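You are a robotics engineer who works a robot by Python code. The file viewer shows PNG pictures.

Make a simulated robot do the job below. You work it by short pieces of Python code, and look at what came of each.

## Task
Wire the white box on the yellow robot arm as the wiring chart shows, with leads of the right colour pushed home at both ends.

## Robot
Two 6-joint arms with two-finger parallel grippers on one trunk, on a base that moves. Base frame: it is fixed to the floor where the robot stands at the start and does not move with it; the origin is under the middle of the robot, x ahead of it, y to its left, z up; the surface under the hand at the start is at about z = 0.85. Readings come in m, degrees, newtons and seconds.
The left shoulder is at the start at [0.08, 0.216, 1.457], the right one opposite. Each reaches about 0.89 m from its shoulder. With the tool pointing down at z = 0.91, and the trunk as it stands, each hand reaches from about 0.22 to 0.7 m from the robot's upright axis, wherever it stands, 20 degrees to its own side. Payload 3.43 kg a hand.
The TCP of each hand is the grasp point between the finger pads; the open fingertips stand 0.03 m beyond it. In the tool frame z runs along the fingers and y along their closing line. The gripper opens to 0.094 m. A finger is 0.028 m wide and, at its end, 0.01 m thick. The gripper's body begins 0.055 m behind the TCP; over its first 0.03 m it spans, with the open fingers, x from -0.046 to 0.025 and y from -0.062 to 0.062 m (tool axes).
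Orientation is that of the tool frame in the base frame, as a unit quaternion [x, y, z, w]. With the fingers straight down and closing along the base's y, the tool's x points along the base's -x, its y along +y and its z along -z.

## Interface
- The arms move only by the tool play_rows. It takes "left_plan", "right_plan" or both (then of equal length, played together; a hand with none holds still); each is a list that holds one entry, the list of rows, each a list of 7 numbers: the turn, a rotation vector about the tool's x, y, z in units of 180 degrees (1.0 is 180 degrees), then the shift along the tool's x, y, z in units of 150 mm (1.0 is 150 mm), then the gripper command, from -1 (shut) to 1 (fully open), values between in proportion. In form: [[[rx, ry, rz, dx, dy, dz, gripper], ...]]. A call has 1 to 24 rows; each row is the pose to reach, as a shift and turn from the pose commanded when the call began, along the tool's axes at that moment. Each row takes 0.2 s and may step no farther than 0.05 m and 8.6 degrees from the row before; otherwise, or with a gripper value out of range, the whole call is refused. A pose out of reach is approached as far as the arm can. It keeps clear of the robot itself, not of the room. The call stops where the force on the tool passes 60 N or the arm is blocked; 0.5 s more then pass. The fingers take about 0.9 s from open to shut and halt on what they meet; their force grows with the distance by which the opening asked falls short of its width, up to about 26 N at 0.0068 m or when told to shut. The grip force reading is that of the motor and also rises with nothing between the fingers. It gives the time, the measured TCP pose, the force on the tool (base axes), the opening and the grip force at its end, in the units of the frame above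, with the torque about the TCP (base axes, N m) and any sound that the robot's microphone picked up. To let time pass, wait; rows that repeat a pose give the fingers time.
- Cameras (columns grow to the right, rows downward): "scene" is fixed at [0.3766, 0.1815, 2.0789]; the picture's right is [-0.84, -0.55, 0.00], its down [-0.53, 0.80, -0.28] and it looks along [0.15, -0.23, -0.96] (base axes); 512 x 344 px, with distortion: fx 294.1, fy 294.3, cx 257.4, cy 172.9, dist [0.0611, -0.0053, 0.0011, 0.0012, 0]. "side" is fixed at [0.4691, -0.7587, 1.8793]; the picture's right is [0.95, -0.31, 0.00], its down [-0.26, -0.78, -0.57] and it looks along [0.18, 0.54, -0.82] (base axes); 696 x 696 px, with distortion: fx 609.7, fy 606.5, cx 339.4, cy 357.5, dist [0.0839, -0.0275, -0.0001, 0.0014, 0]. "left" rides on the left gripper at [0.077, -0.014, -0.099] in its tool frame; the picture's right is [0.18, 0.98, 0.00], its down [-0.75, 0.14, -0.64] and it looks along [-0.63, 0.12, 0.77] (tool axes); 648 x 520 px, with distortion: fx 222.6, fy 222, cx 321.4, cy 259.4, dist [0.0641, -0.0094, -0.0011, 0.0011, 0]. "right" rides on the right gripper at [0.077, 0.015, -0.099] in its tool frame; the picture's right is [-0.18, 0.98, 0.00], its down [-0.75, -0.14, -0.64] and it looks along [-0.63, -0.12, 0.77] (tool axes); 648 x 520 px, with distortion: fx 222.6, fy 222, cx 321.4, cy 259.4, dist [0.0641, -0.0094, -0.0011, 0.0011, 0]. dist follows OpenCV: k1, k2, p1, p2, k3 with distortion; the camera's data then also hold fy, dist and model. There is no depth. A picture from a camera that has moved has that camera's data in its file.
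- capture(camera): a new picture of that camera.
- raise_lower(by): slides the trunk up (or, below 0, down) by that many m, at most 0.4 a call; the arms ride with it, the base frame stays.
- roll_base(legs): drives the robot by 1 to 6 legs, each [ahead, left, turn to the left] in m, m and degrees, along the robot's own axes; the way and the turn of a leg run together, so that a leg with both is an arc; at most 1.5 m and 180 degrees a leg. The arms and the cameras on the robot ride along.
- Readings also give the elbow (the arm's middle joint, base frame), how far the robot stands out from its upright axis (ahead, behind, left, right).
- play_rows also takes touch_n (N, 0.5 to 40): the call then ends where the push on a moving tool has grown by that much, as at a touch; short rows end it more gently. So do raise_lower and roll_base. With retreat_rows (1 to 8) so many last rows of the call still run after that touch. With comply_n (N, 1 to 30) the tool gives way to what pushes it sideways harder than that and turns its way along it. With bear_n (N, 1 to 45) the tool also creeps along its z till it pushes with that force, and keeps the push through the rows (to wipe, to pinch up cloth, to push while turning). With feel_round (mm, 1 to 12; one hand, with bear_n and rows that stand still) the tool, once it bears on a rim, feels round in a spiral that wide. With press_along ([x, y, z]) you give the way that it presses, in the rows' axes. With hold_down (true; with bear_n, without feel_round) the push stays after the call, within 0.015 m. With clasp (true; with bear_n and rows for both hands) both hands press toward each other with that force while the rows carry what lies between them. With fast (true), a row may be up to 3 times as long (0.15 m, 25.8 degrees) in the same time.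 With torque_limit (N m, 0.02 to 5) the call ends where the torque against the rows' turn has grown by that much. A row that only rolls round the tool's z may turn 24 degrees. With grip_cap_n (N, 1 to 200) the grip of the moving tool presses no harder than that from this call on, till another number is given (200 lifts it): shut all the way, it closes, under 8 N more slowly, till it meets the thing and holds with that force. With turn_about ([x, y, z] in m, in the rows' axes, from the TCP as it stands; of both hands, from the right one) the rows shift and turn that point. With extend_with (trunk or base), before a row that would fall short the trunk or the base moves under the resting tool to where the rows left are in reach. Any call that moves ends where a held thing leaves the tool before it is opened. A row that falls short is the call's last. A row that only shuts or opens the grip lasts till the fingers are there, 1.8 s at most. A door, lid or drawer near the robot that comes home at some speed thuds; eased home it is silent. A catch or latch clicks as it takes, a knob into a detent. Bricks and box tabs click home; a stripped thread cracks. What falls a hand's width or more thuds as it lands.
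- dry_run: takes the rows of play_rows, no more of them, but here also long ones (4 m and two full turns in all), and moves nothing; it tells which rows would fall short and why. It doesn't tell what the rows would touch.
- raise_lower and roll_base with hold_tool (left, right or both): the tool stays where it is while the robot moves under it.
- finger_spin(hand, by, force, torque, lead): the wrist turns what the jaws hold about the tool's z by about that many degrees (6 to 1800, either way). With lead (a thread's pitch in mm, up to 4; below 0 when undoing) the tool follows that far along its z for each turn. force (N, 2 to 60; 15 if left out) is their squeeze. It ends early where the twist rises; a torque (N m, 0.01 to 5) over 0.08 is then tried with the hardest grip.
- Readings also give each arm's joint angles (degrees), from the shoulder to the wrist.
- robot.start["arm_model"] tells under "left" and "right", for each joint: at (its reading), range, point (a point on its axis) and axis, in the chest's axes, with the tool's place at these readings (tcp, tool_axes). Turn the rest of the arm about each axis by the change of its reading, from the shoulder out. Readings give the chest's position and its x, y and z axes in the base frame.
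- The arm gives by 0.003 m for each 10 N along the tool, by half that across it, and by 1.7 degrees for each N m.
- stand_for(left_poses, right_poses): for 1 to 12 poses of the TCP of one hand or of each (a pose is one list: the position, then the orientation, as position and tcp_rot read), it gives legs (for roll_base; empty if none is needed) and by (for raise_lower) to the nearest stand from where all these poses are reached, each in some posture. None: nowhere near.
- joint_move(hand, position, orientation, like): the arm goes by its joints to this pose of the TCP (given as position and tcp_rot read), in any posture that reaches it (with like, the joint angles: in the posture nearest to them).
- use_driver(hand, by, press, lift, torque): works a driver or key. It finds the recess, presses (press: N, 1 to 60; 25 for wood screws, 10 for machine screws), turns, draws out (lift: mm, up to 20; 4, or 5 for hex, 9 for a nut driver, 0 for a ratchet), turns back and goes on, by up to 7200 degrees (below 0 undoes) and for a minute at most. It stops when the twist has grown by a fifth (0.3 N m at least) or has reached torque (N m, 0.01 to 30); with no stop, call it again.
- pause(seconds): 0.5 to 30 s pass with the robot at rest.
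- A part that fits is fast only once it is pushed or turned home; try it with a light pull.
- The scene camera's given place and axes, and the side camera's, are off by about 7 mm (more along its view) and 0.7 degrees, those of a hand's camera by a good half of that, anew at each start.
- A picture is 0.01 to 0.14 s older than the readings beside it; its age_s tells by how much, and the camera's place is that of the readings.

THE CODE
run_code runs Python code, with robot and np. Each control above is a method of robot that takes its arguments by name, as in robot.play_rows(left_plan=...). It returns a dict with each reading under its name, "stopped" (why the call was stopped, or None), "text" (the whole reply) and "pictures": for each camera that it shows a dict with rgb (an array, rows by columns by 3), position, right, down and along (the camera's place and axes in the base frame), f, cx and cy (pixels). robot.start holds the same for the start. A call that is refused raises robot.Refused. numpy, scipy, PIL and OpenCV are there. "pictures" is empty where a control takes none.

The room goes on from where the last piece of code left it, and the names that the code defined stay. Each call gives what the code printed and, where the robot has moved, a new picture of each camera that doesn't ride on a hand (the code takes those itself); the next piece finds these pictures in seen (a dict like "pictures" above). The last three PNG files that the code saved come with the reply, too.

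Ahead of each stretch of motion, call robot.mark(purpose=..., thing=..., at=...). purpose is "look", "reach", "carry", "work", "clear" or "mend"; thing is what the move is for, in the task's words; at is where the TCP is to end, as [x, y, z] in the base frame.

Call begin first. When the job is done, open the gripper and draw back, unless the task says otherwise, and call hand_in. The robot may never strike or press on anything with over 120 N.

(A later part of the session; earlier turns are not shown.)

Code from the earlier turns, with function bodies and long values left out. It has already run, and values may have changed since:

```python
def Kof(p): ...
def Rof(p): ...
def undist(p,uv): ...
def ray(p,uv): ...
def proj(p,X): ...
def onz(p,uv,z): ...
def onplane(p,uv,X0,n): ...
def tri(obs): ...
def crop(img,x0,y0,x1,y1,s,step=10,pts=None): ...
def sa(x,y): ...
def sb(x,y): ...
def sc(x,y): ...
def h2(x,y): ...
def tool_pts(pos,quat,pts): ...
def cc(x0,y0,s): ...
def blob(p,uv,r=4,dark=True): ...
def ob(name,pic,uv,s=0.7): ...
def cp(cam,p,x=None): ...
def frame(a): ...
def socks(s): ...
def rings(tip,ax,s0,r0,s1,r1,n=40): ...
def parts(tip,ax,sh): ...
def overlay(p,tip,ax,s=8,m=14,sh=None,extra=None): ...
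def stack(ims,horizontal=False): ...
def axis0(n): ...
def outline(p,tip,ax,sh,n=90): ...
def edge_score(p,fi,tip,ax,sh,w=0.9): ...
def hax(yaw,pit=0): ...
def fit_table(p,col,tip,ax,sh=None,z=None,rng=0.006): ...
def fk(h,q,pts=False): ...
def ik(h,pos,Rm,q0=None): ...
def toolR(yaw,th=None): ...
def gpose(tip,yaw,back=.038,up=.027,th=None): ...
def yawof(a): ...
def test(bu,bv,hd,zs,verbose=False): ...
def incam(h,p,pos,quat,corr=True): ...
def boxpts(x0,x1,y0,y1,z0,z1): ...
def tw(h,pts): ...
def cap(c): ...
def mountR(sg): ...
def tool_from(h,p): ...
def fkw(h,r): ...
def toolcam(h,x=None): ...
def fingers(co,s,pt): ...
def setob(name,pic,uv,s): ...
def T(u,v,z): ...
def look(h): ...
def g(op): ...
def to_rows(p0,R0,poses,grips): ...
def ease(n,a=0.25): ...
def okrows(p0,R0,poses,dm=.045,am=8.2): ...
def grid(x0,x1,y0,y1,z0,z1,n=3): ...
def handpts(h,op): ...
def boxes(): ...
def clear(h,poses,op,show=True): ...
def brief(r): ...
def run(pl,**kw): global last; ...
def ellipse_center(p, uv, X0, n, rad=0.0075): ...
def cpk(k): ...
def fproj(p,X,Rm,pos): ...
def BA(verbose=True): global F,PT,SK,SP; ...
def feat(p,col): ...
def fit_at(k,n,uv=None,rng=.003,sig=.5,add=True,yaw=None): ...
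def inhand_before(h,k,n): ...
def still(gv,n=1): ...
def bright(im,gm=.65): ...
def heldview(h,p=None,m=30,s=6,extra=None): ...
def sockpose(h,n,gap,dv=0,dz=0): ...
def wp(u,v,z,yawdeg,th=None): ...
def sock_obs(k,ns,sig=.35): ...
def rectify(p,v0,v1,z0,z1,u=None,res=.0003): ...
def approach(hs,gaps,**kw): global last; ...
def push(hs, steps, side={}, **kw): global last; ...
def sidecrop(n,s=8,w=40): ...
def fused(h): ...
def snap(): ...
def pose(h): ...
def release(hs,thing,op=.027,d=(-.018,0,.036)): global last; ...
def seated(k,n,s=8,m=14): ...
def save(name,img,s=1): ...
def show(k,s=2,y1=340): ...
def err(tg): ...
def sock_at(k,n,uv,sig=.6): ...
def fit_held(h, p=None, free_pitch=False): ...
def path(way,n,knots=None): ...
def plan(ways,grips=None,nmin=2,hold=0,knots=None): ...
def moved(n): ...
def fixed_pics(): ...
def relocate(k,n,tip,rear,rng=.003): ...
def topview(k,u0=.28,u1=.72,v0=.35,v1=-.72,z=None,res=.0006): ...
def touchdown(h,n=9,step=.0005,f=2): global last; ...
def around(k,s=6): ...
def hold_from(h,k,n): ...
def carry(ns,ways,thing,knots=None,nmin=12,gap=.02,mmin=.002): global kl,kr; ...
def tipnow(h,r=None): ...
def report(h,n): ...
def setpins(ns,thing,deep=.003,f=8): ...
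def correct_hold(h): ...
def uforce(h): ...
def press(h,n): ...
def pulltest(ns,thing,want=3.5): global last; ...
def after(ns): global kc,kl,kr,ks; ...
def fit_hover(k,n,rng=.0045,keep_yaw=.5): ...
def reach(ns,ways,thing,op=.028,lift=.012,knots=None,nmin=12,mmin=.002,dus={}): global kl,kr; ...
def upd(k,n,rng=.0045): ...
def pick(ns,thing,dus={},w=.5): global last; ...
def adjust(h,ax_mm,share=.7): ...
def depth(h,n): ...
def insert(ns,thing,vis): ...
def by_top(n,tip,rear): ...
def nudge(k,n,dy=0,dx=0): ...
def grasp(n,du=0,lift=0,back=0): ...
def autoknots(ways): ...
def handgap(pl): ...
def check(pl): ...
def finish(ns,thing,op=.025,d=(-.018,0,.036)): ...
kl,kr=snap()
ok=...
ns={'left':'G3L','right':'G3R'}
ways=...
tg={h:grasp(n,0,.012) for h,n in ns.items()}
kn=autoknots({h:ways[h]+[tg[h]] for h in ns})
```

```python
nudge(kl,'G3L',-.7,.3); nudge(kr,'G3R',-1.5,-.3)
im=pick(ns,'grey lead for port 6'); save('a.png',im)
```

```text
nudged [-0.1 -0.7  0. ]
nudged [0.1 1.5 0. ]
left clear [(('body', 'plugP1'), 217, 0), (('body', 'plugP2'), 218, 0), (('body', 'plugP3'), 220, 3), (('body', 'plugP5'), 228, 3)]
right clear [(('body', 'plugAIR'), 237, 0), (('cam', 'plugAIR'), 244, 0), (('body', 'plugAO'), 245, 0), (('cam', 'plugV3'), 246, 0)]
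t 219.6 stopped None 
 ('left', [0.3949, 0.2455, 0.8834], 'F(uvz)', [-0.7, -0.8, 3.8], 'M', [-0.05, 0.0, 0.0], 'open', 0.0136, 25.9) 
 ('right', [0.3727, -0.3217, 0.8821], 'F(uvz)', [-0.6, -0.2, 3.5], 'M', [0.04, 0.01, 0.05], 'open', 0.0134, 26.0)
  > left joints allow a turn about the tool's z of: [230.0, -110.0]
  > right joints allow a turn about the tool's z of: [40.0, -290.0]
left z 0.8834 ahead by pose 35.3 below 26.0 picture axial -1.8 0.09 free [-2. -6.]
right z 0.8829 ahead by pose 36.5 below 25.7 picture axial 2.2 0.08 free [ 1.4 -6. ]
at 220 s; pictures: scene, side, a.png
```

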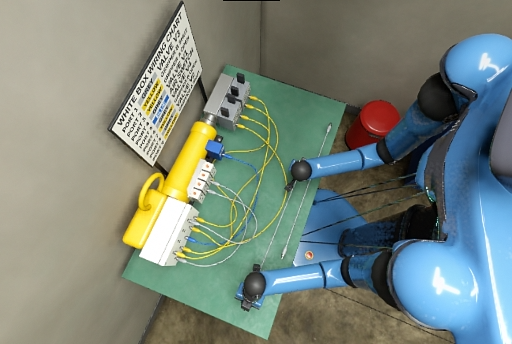

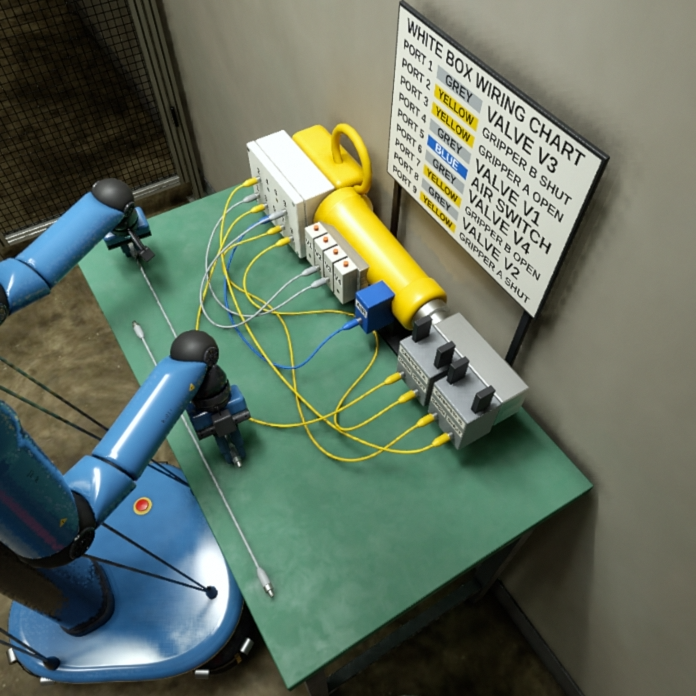

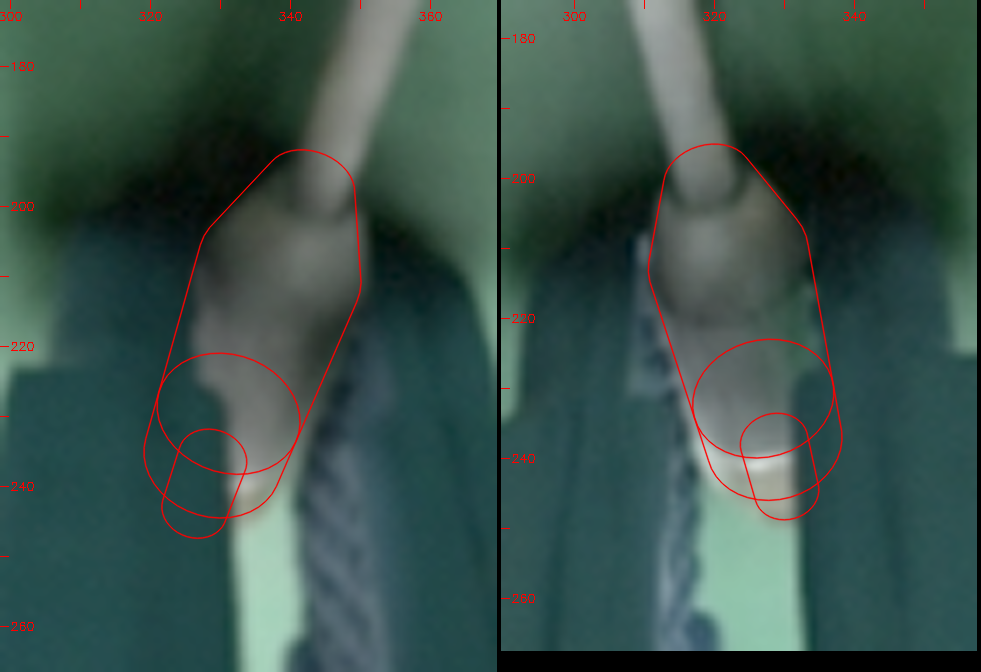

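```python
ns={'left':'P6','right':'V4'}
ways={'left':[wp(.402,.24,.95,86),wp(.46,.21,1.04,66),wp(.55,.14,1.06,28),wp(.612,.101,1.035,4)],
      'right':[wp(.382,-.311,.945,-91),wp(.45,-.28,1.02,-69),wp(.545,-.205,1.025,-29),wp(.61,-.16,.995,-4)]}
tg={h:sockpose(h,n,.02) for h,n in ns.items()}
kn=autoknots({h:ways[h]+[tg[h]] for h in ns}); print(kn)
carry(ns,ways,'grey lead to port 6 and valve V4',knots=kn,nmin=22)
```

```text
[np.float64(0.11690287609041043), np.float64(0.32129232376817946), np.float64(0.6929095013641232), np.float64(0.9251702373615881), np.float64(1.0)]
left clear [(('finger', 'plugP8'), 16, 21), (('finger', 'box'), 32, 21), (('finger', 'plugP5'), 49, 21), (('finger', 'plugP7'), 49, 21)]
right clear [(('finger', 'plugV3'), 14, 21), (('finger', 'valves'), 32, 21), (('finger', 'plugV2'), 52, 21), (('finger', 'air'), 54, 21)]
rows 22 dry: right hand would fall short: row 4, 5, 6, 7, 8, 9 (row 4: joint 5 at its end (1 is at the shoulder); short by 0.004 m and 0.0 degrees; another posture of the arm reaches the last pose; with extend_with the robot looks for a place from which the rows are in reach)
hand gap 0.149 13 TCP dist [0.566, 0.559, 0.538, 0.503, 0.466, 0.423, 0.38, 0.338, 0.293, 0.264, 0.257]
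NOT RUN
at 220 s; pictures: scene, side
```

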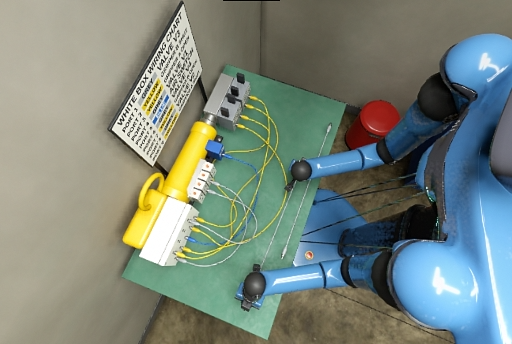

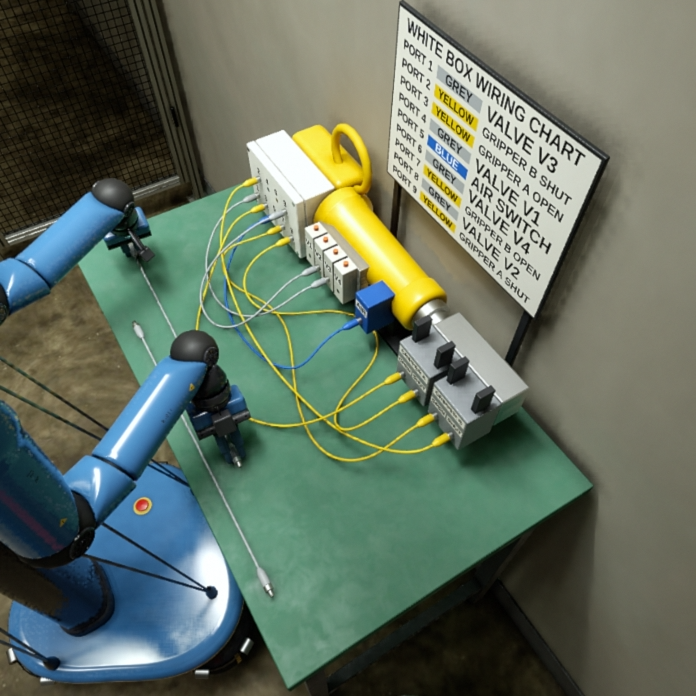

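```python
ways={'left':[wp(.405,.238,.95,85),wp(.465,.205,1.035,63),wp(.55,.14,1.058,28),wp(.612,.101,1.035,4)],
      'right':[wp(.39,-.313,.925,-88),wp(.468,-.285,.978,-62),wp(.55,-.21,1.005,-27),wp(.61,-.162,.992,-4)]}
kn=autoknots({h:ways[h]+[tg[h]] for h in ns}); print(kn)
carry(ns,ways,'grey lead to port 6 and valve V4',knots=kn,nmin=22)
```

```text
[np.float64(0.12031859484529547), np.float64(0.3669453552518313), np.float64(0.6989429173375525), np.float64(0.9265983884820472), np.float64(1.0)]
left clear [(('finger', 'plugP8'), 16, 21), (('finger', 'box'), 32, 21), (('finger', 'plugP5'), 49, 21), (('finger', 'plugP7'), 49, 21)]
right clear [(('finger', 'plugV3'), 14, 21), (('finger', 'valves'), 32, 21), (('finger', 'plugV2'), 52, 21), (('finger', 'air'), 54, 21)]
rows 22 dry: every row is in reach
hand gap 0.158 20 TCP dist [0.566, 0.559, 0.542, 0.517, 0.485, 0.442, 0.393, 0.347, 0.3, 0.266, 0.257]
t 224.4 stopped None 
 ('left', [0.641, 0.0928, 1.0086], 'F(uvz)', [-0.1, -0.5, -1.2], 'M', [-0.01, -0.02, -0.02], 'open', 0.0135, 25.8) 
 ('right', [0.6398, -0.1566, 0.9651], 'F(uvz)', [-0.2, -0.7, -0.2], 'M', [0.02, 0.02, -0.01], 'open', 0.0134, 25.9)
  > left joints allow a turn about the tool's z of: [160.0, -180.0]
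  > right joints allow a turn about the tool's z of: [140.0, -200.0]
left err mm [-1.2 -2.7 -2.8] deg [-0.23  0.04  0.03]
right err mm [-1.2 -1.2 -1.3] deg [-0.07 -0.38  0.02]
left slip [-4.  0.] [-4. -6.]
right slip [1.8 0. ] [ 2.  -3.5]
at 224 s; pictures: scene, side, a.png, b.png
```

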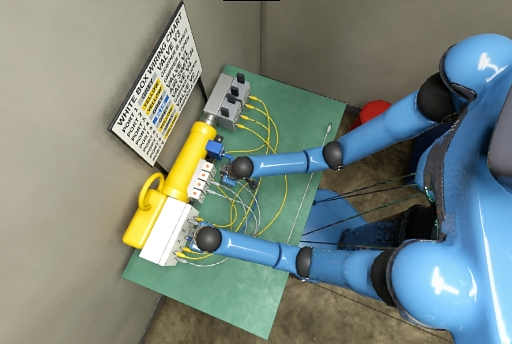

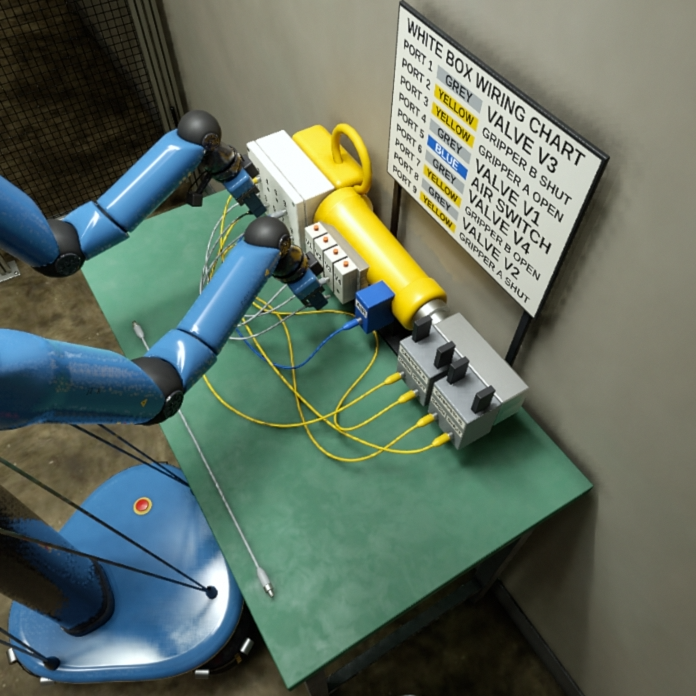

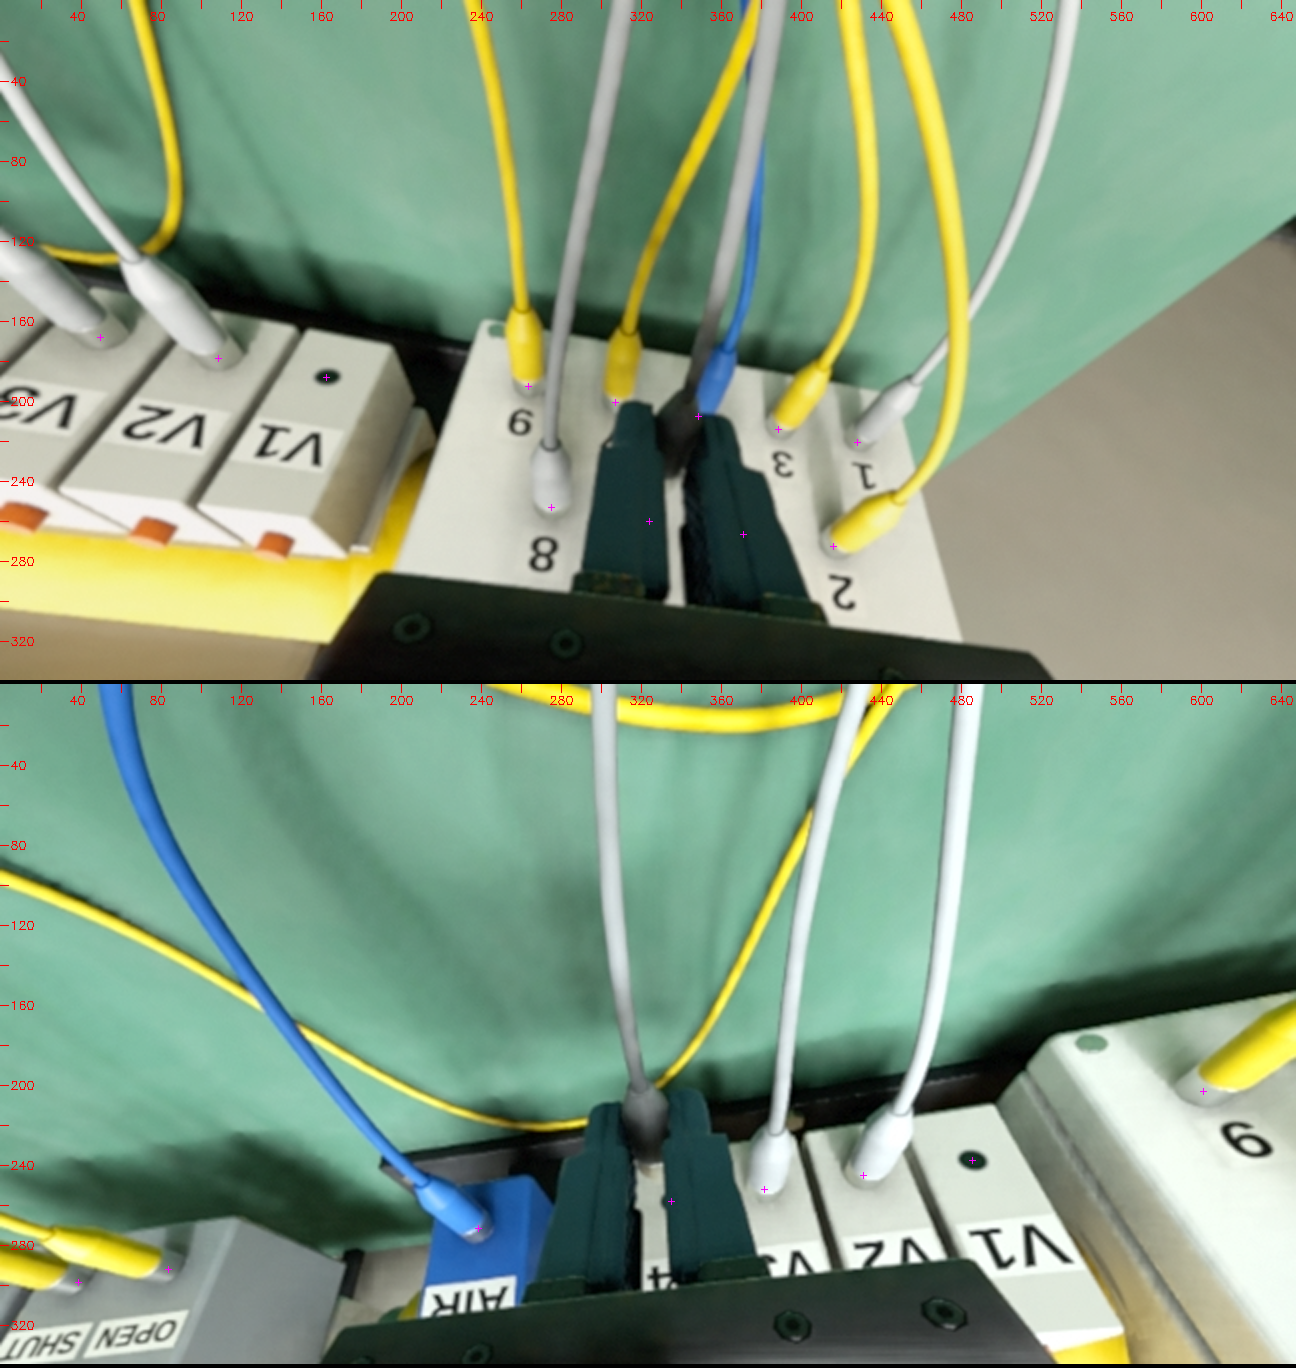

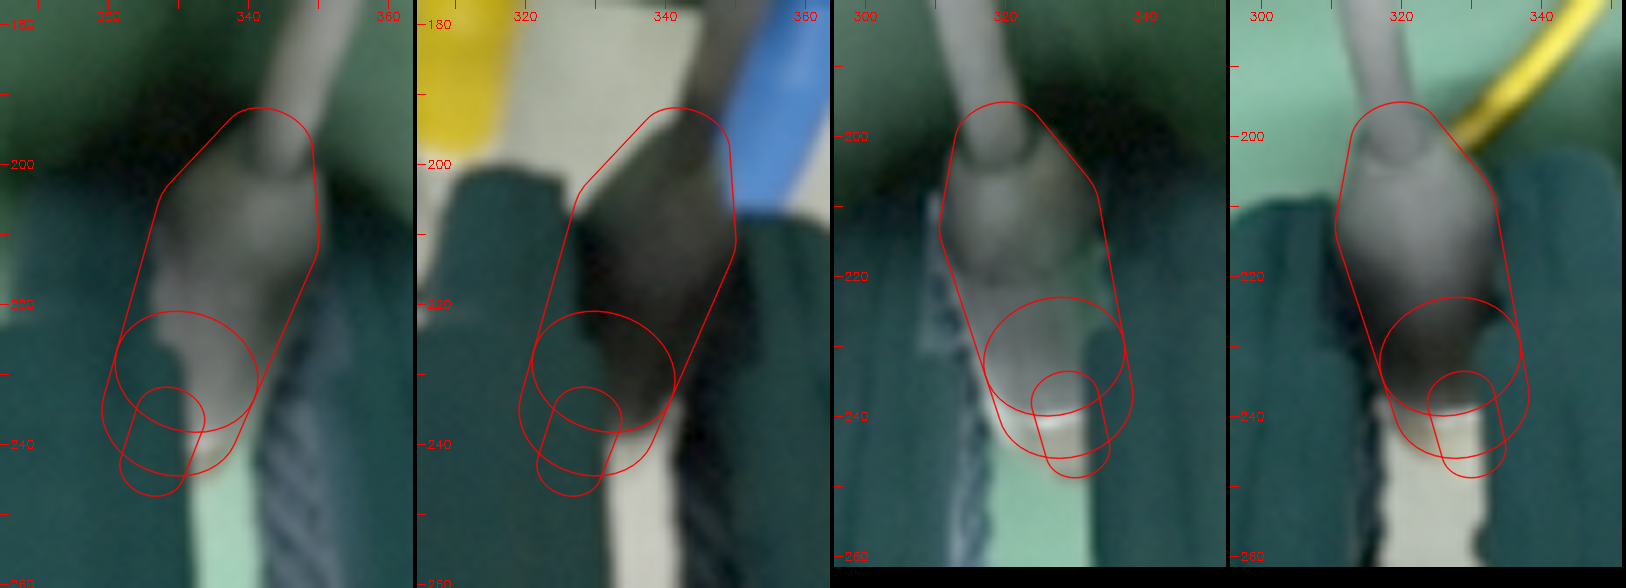

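```python
adjust('right',-.6)
ok=insert(ns,'grey lead into port 6 and valve V4',{'left':['V1'],'right':['V1']})
print(ok)
if ok: finish(ns,'grey lead',op=.024)
```

```text
L43 V1 dv,dz [ 0.3 -0.6] r 4.2
R43 V1 dv,dz [ 0.1 -0. ] r 4.4
left P6 tip-socket mm [-21.1  -2.8  -2.5]
right V4 tip-socket mm [-21.4  -1.2  -1.2]
t 227.2 stopped None 
 ('left', [0.6628, 0.0973, 1.0111], 'F(uvz)', [-4.5, -1.8, -2.2], 'M', [-0.1, 0.14, -0.06], 'open', 0.0135, 26.5) 
 ('right', [0.6645, -0.1541, 0.9678], 'F(uvz)', [-4.1, 0.5, -2.5], 'M', [-0.02, 0.18, 0.04], 'open', 0.0134, 26.6)
  > left joints allow a turn about the tool's z of: [160.0, -180.0]
  > right joints allow a turn about the tool's z of: [140.0, -200.0]
left P6 tip-socket mm [ 1.2  0.3 -1.1]
right V4 tip-socket mm [ 2.2  0.9 -0.5]
t 230.8 stopped stopped in row 15 (left hand): the force on the tool changed by as much as was asked; the commanded pose now lies on the row's line, as far along as the tool got 
 ('left', [0.6705, 0.0967, 1.0125], 'F(uvz)', [-5.6, 0.0, -1.1], 'M', [-0.01, 0.16, 0.02], 'open', 0.0135, 26.1) 
 ('right', [0.6649, -0.1541, 0.9677], 'F(uvz)', [-3.9, 0.1, -0.5], 'M', [-0.05, 0.1, 0.0], 'open', 0.0134, 26.9)
  > left joints allow a turn about the tool's z of: [160.0, -180.0]
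  > heard: snap
  > stopped in row 15 (left hand): the force on the tool changed by as much as was asked; the commanded pose now lies on the row's line, as far along as the tool got
left P6 tip-socket mm [ 8.2 -0.1 -0.6]
t 234.2 stopped stopped in row 15 (right hand): the force on the tool changed by as much as was asked; the commanded pose now lies on the row's line, as far along as the tool got 
 ('left', [0.6702, 0.0968, 1.0121], 'F(uvz)', [-6.1, -0.3, 0.1], 'M', [-0.05, 0.11, -0.02], 'open', 0.0135, 25.9) 
 ('right', [0.6711, -0.1549, 0.9674], 'F(uvz)', [-6.1, -1.2, -1.5], 'M', [-0.02, 0.13, -0.02], 'open', 0.0134, 25.6)
  > right joints allow a turn about the tool's z of: [140.0, -200.0]
  > heard: snap
  > stopped in row 15 (right hand): the force on the tool changed by as much as was asked; the commanded pose now lies on the row's line, as far along as the tool got
right V4 tip-socket mm [ 8.7  0.8 -0.2]
True
t 235.5 stopped None 
 ('left', [0.6702, 0.0966, 1.01], 'F(uvz)', [5.1, 0.9, 1.9], 'M', [0.02, -0.19, 0.0], 'open', 0.0135, 26.4) 
 ('right', [0.6705, -0.1555, 0.9653], 'F(uvz)', [5.1, -0.1, 0.9], 'M', [0.02, -0.18, -0.03], 'open', 0.0134, 26.1)
  > left joints allow a turn about the tool's z of: [160.0, -180.0]
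  > right joints allow a turn about the tool's z of: [140.0, -200.0]
left came back 0.7 mm at 5.1 N
right came back 0.5 mm at 5.1 N
t 238.2 stopped None 
 ('left', [0.6493, 0.0976, 1.046], 'F(uvz)', [-0.2, 0.3, 0.6], 'M', [-0.04, -0.04, -0.01], 'open', 0.0246, 0.0) 
 ('right', [0.6495, -0.1546, 1.0001], 'F(uvz)', [0.3, 0.6, 0.7], 'M', [-0.02, -0.01, -0.02], 'open', 0.0245, 0.1)
  > left joints allow a turn about the tool's z of: [160.0, -180.0]
  > right joints allow a turn about the tool's z of: [140.0, -200.0]
at 238 s; pictures: scene, side, a.png, b.png, c.png
```

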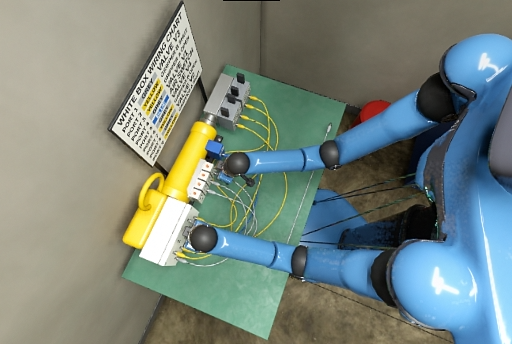

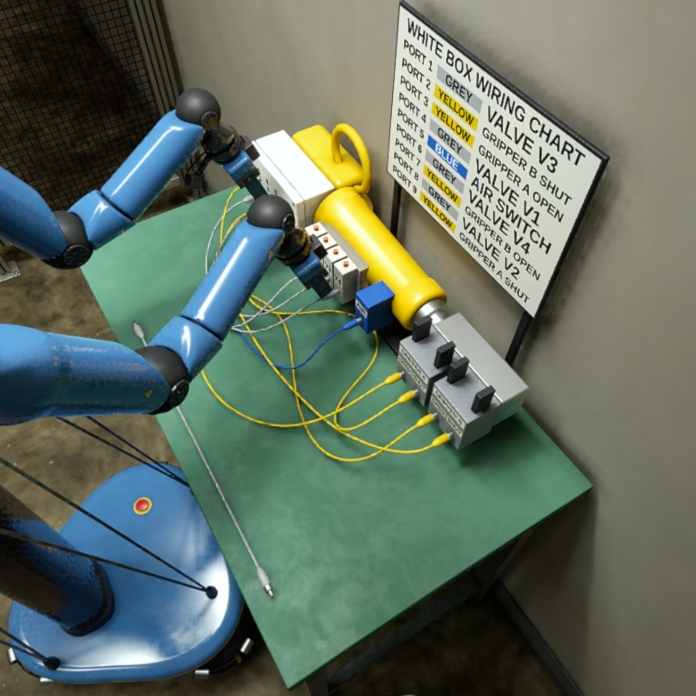

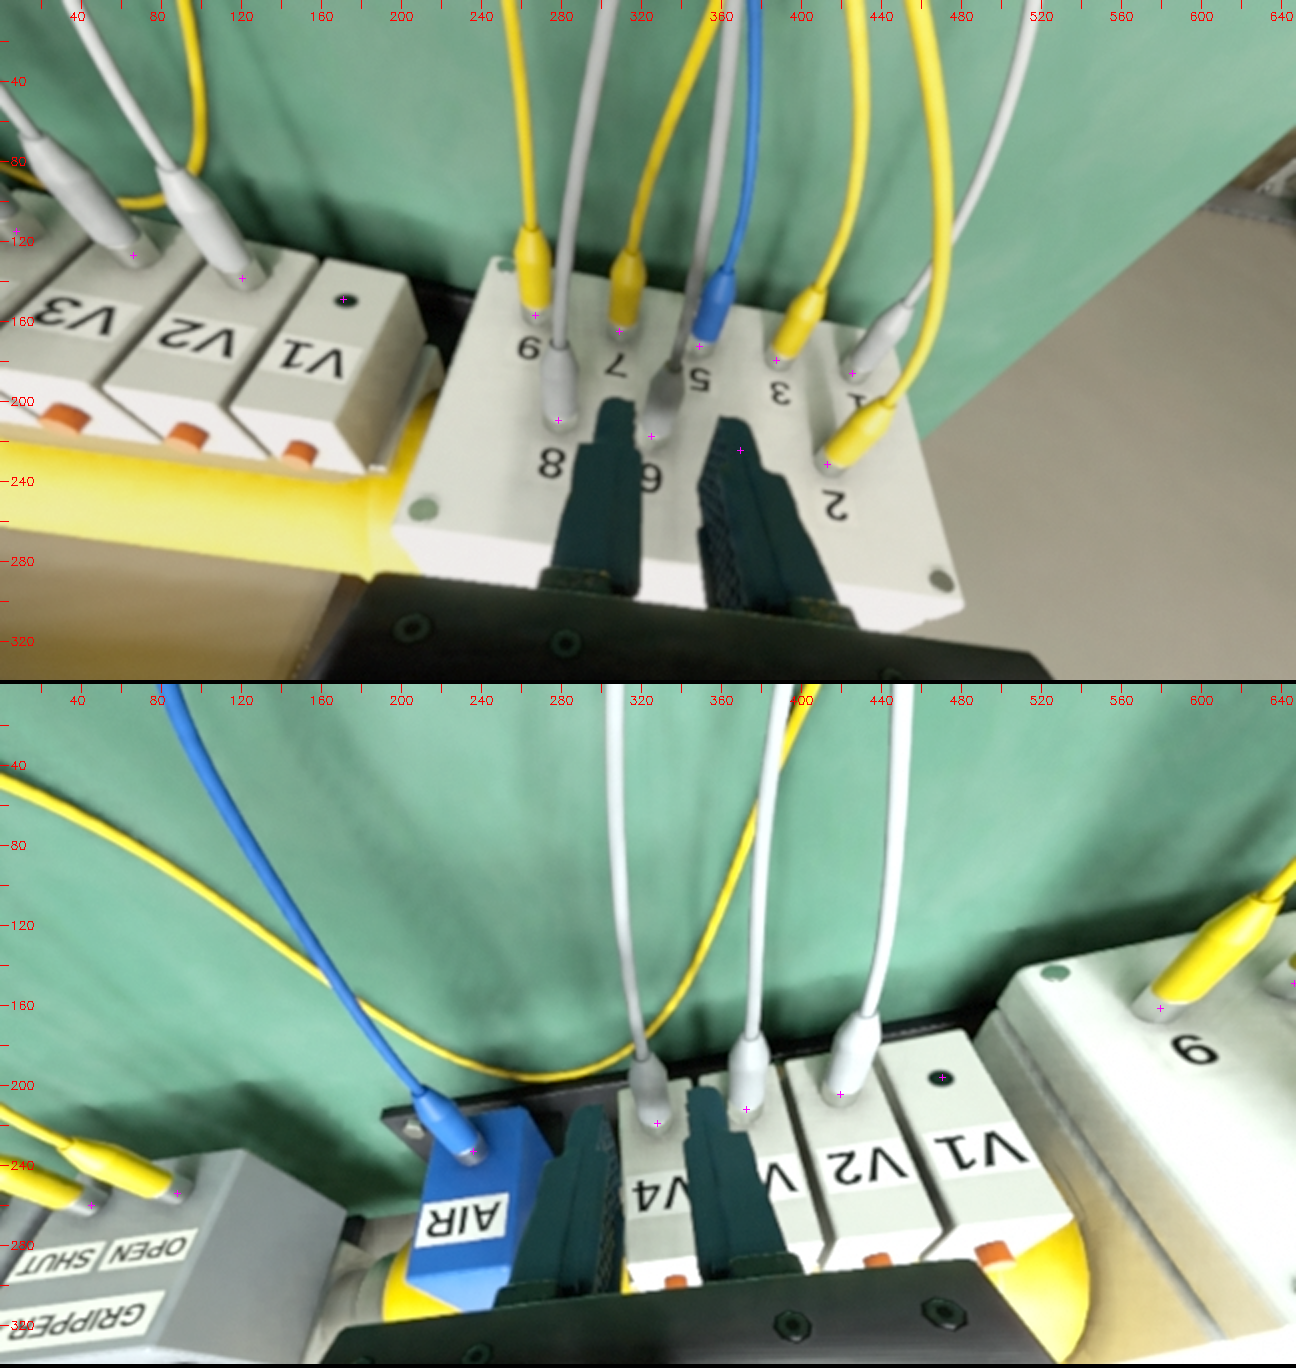

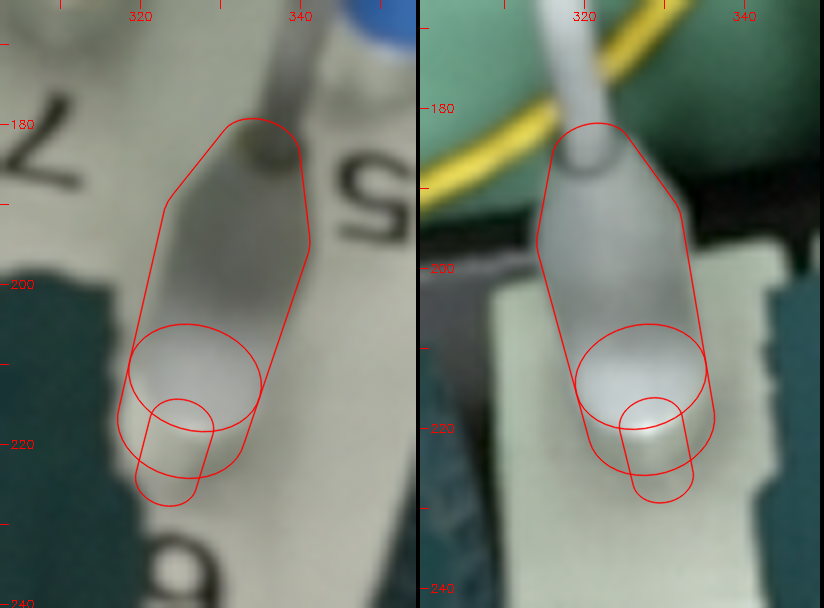

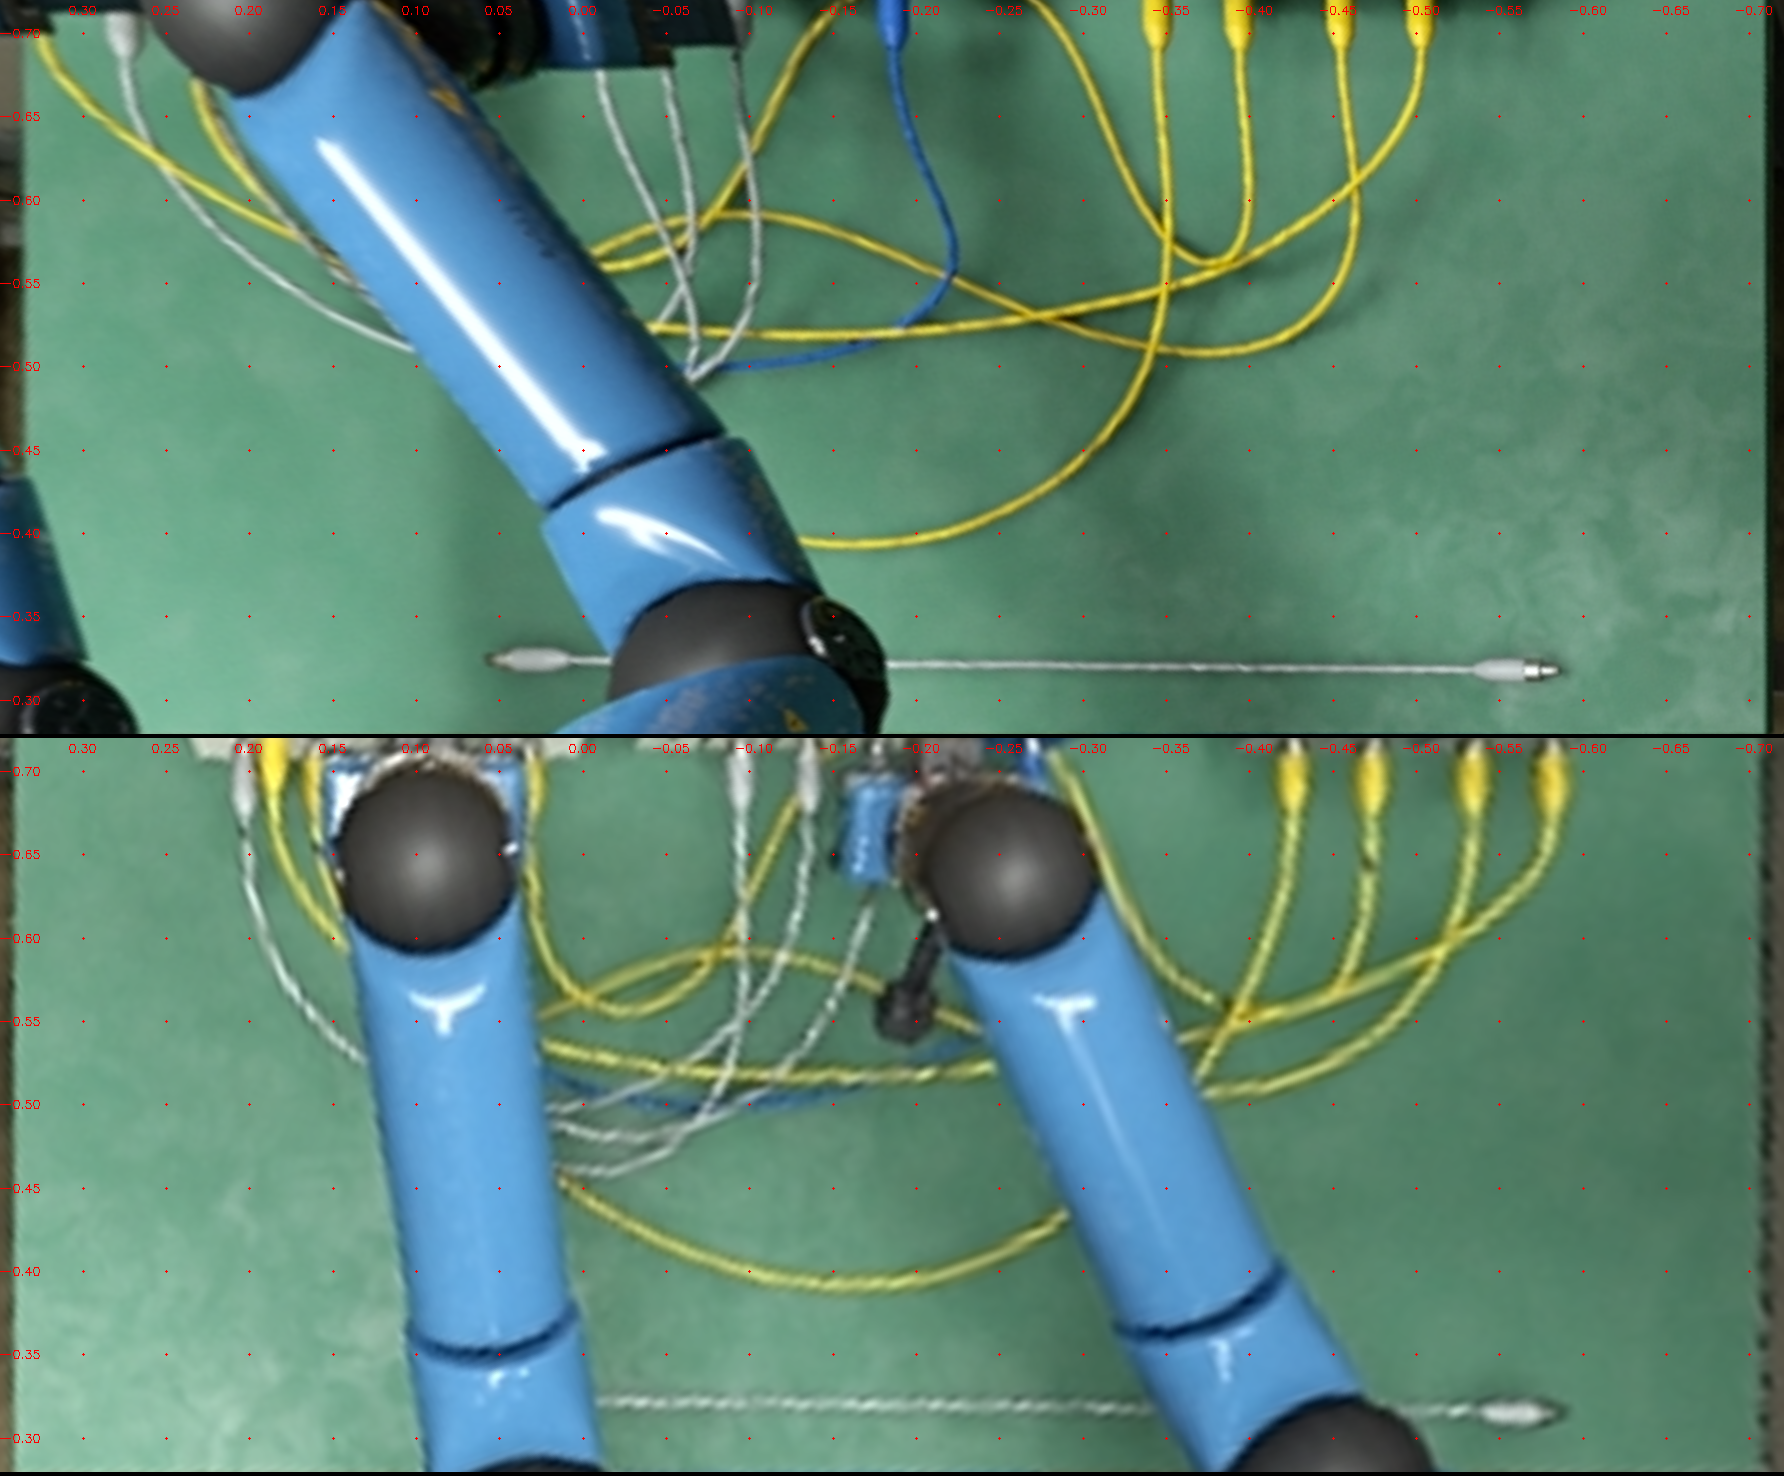

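```python
ns={'left':'G4L','right':'G4R'}
ways={'left':[wp(.52,.085,1.03,30),wp(.405,.045,.975,64),grasp('G4L',0,.04,.003)],'right':[wp(.53,-.29,1.005,-30),wp(.40,-.46,.975,-66),grasp('G4R',0,.045,.004)]}
tg={h:grasp(n,0,.012) for h,n in ns.items()}
kn=autoknots({h:ways[h]+[tg[h]] for h in ns}); print(kn)
pl=plan({h:ways[h]+[tg[h]] for h in ns},{h:(g(.026),0,.5) for h in ns},knots=kn,nmin=20); print(check(pl)); print(robot.dry_run(**pl[0])['text'])
```

```text
[np.float64(0.31927234130658355), np.float64(0.7013498202895802), np.float64(0.9412275035662762), np.float64(1.0)]
left clear [(('finger', 'plugP6'), 25, 0), (('finger', 'plugP8'), 28, 0), (('finger', 'box'), 30, 0), (('finger', 'plugP2'), 56, 0)]
right clear [(('finger', 'plugV4'), 25, 0), (('finger', 'valves'), 28, 0), (('finger', 'plugV3'), 29, 0), (('finger', 'plugAIR'), 43, 2)]
rows 20 dry: every row is in reach
hand gap 0.162 0 TCP dist [0.262, 0.289, 0.334, 0.377, 0.419, 0.461, 0.499, 0.532, 0.558, 0.567]
0.02512058516590364
every row is in reach
at 238 s; pictures: scene, side
```

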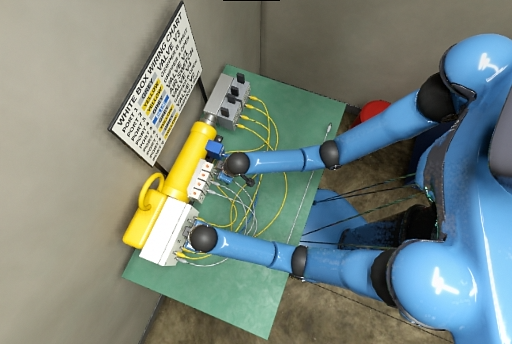

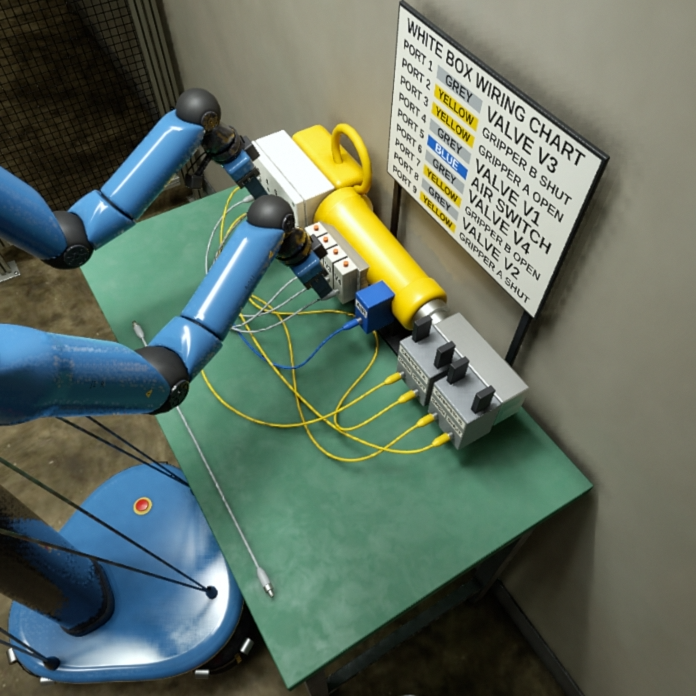

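```python
reach(ns,ways,'grey lead for port 4',op=.026,knots=kn,nmin=20)
```

```text
left clear [(('finger', 'plugP6'), 25, 0), (('finger', 'plugP8'), 28, 0), (('finger', 'box'), 30, 0), (('finger', 'plugP2'), 56, 0)]
right clear [(('finger', 'plugV4'), 25, 0), (('finger', 'valves'), 28, 0), (('finger', 'plugV3'), 29, 0), (('finger', 'plugAIR'), 43, 2)]
rows 20 dry: every row is in reach
hand gap 0.162 0 TCP dist [0.262, 0.289, 0.334, 0.377, 0.419, 0.461, 0.499, 0.532, 0.558, 0.567]
t 242.6 stopped None 
 ('left', [0.3239, 0.0188, 0.8936], 'F(uvz)', [0.5, 0.3, -1.1], 'M', [-0.01, -0.01, 0.0], 'open', 0.0265, 0.1) 
 ('right', [0.318, -0.5492, 0.8945], 'F(uvz)', [1.3, -0.5, -0.5], 'M', [-0.01, 0.03, 0.03], 'open', 0.0263, 0.0)
  > left joints allow a turn about the tool's z of: [280.0, -60.0]
  > right joints allow a turn about the tool's z of: [100.0, -240.0]
left err mm [-0.4 -0.7 -0.4] deg [-0.34 -0.18 -0.02]
right err mm [-0.2 -0.6  0.2] deg [-0.12  0.09 -0.23]
L46 G4L d [-1.1  1.3 -1.9] yaw 90.0 was 89.4 0.19
R46 G4R d [ 0.6 -2.  -1.7] yaw -87.6 was -90.6 0.17
at 243 s; pictures: scene, side, a.png, b.png
```

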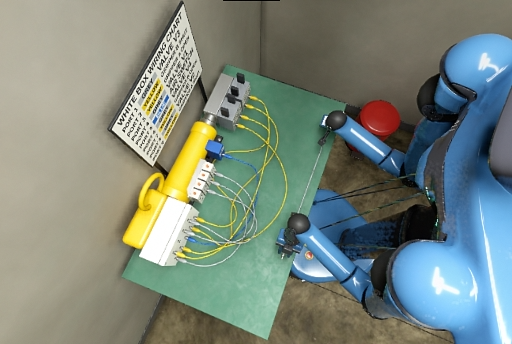

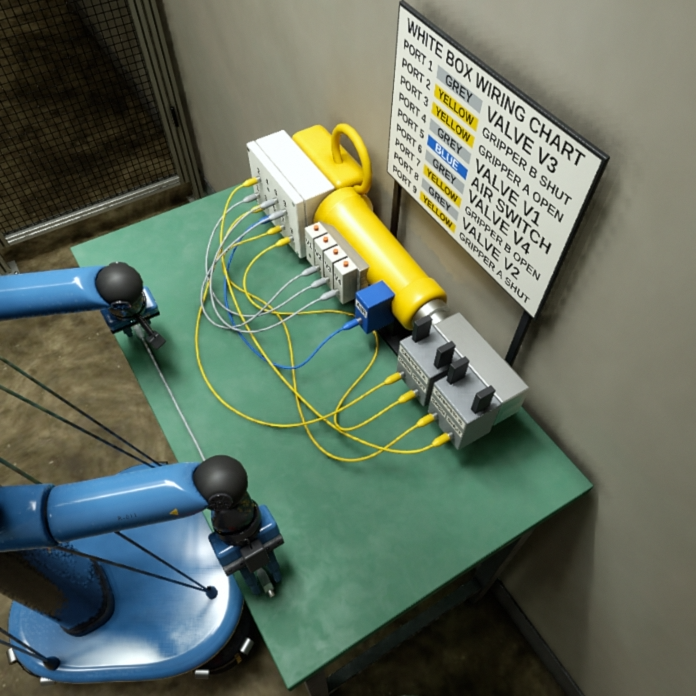

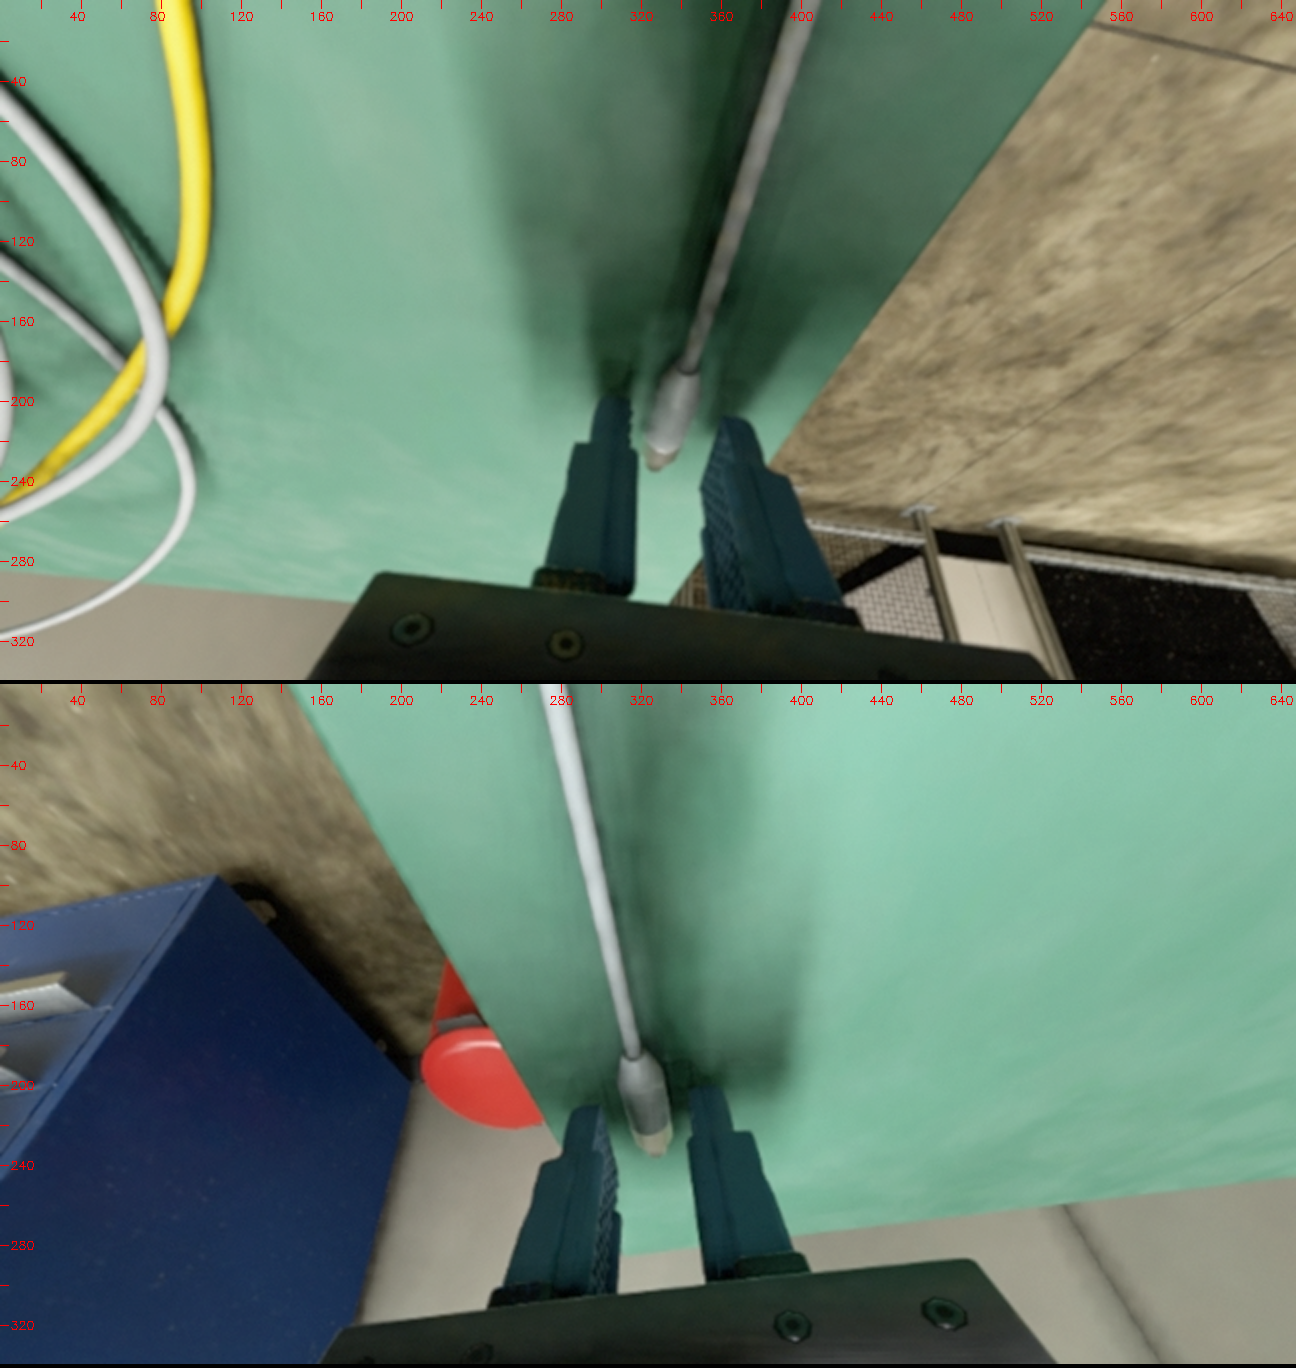

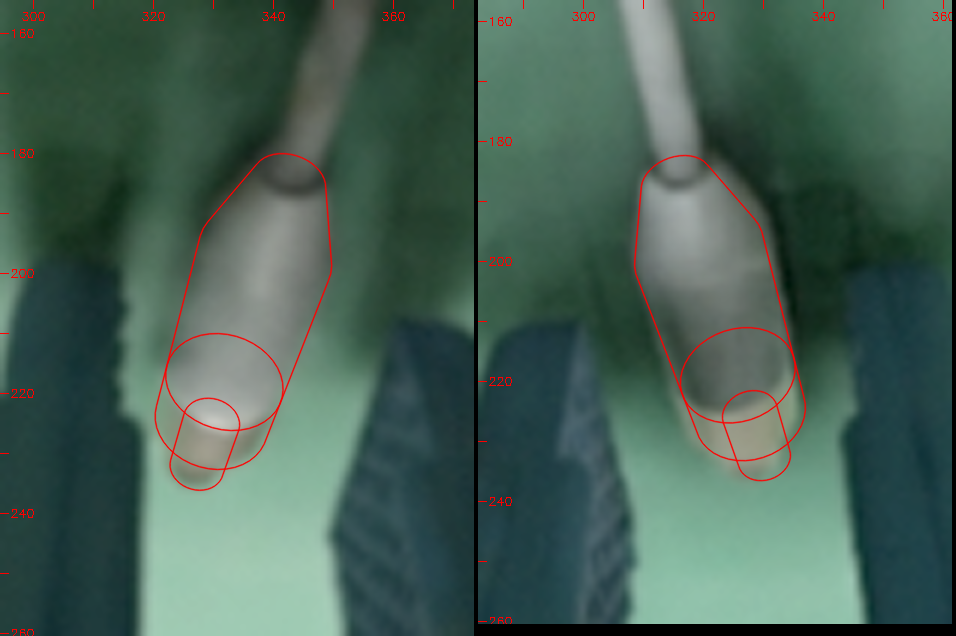

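```python
nudge(kl,'G4L',-1.7,.4); nudge(kr,'G4R',-2.5,-.3)
im=pick(ns,'grey lead for port 4',w=.15); save('a.png',im)
```

```text
nudged [ 0.1 -1.6  0. ]
nudged [0.2 2.4 0. ]
left clear [(('body', 'plugP9'), 287, 3), (('body', 'plugP8'), 289, 0), (('body', 'plugV2'), 290, 3), (('body', 'plugP7'), 291, 3)]
right clear [(('body', 'plugBO'), 292, 0), (('body', 'plugBS'), 293, 0), (('body', 'plugAS'), 297, 3), (('cam', 'plugAO'), 301, 0)]
t 244.3 stopped None 
 ('left', [0.322, 0.018, 0.8837], 'F(uvz)', [-3.0, -0.4, 4.0], 'M', [-0.04, 0.1, 0.0], 'open', 0.0137, 26.7) 
 ('right', [0.3166, -0.5498, 0.8834], 'F(uvz)', [-0.7, 0.7, 4.3], 'M', [0.01, 0.08, 0.0], 'open', 0.0133, 26.2)
  > left joints allow a turn about the tool's z of: [280.0, -60.0]
  > right joints allow a turn about the tool's z of: [100.0, -240.0]
left z 0.8834 ahead by pose 36.5 below 26.0 picture axial 1.4 0.09 free [ 2.  -4.5]
right z 0.8823 ahead by pose 35.5 below 25.5 picture axial -2.0 0.05 free [-1.4  6. ]
at 244 s; pictures: scene, side, a.png
```

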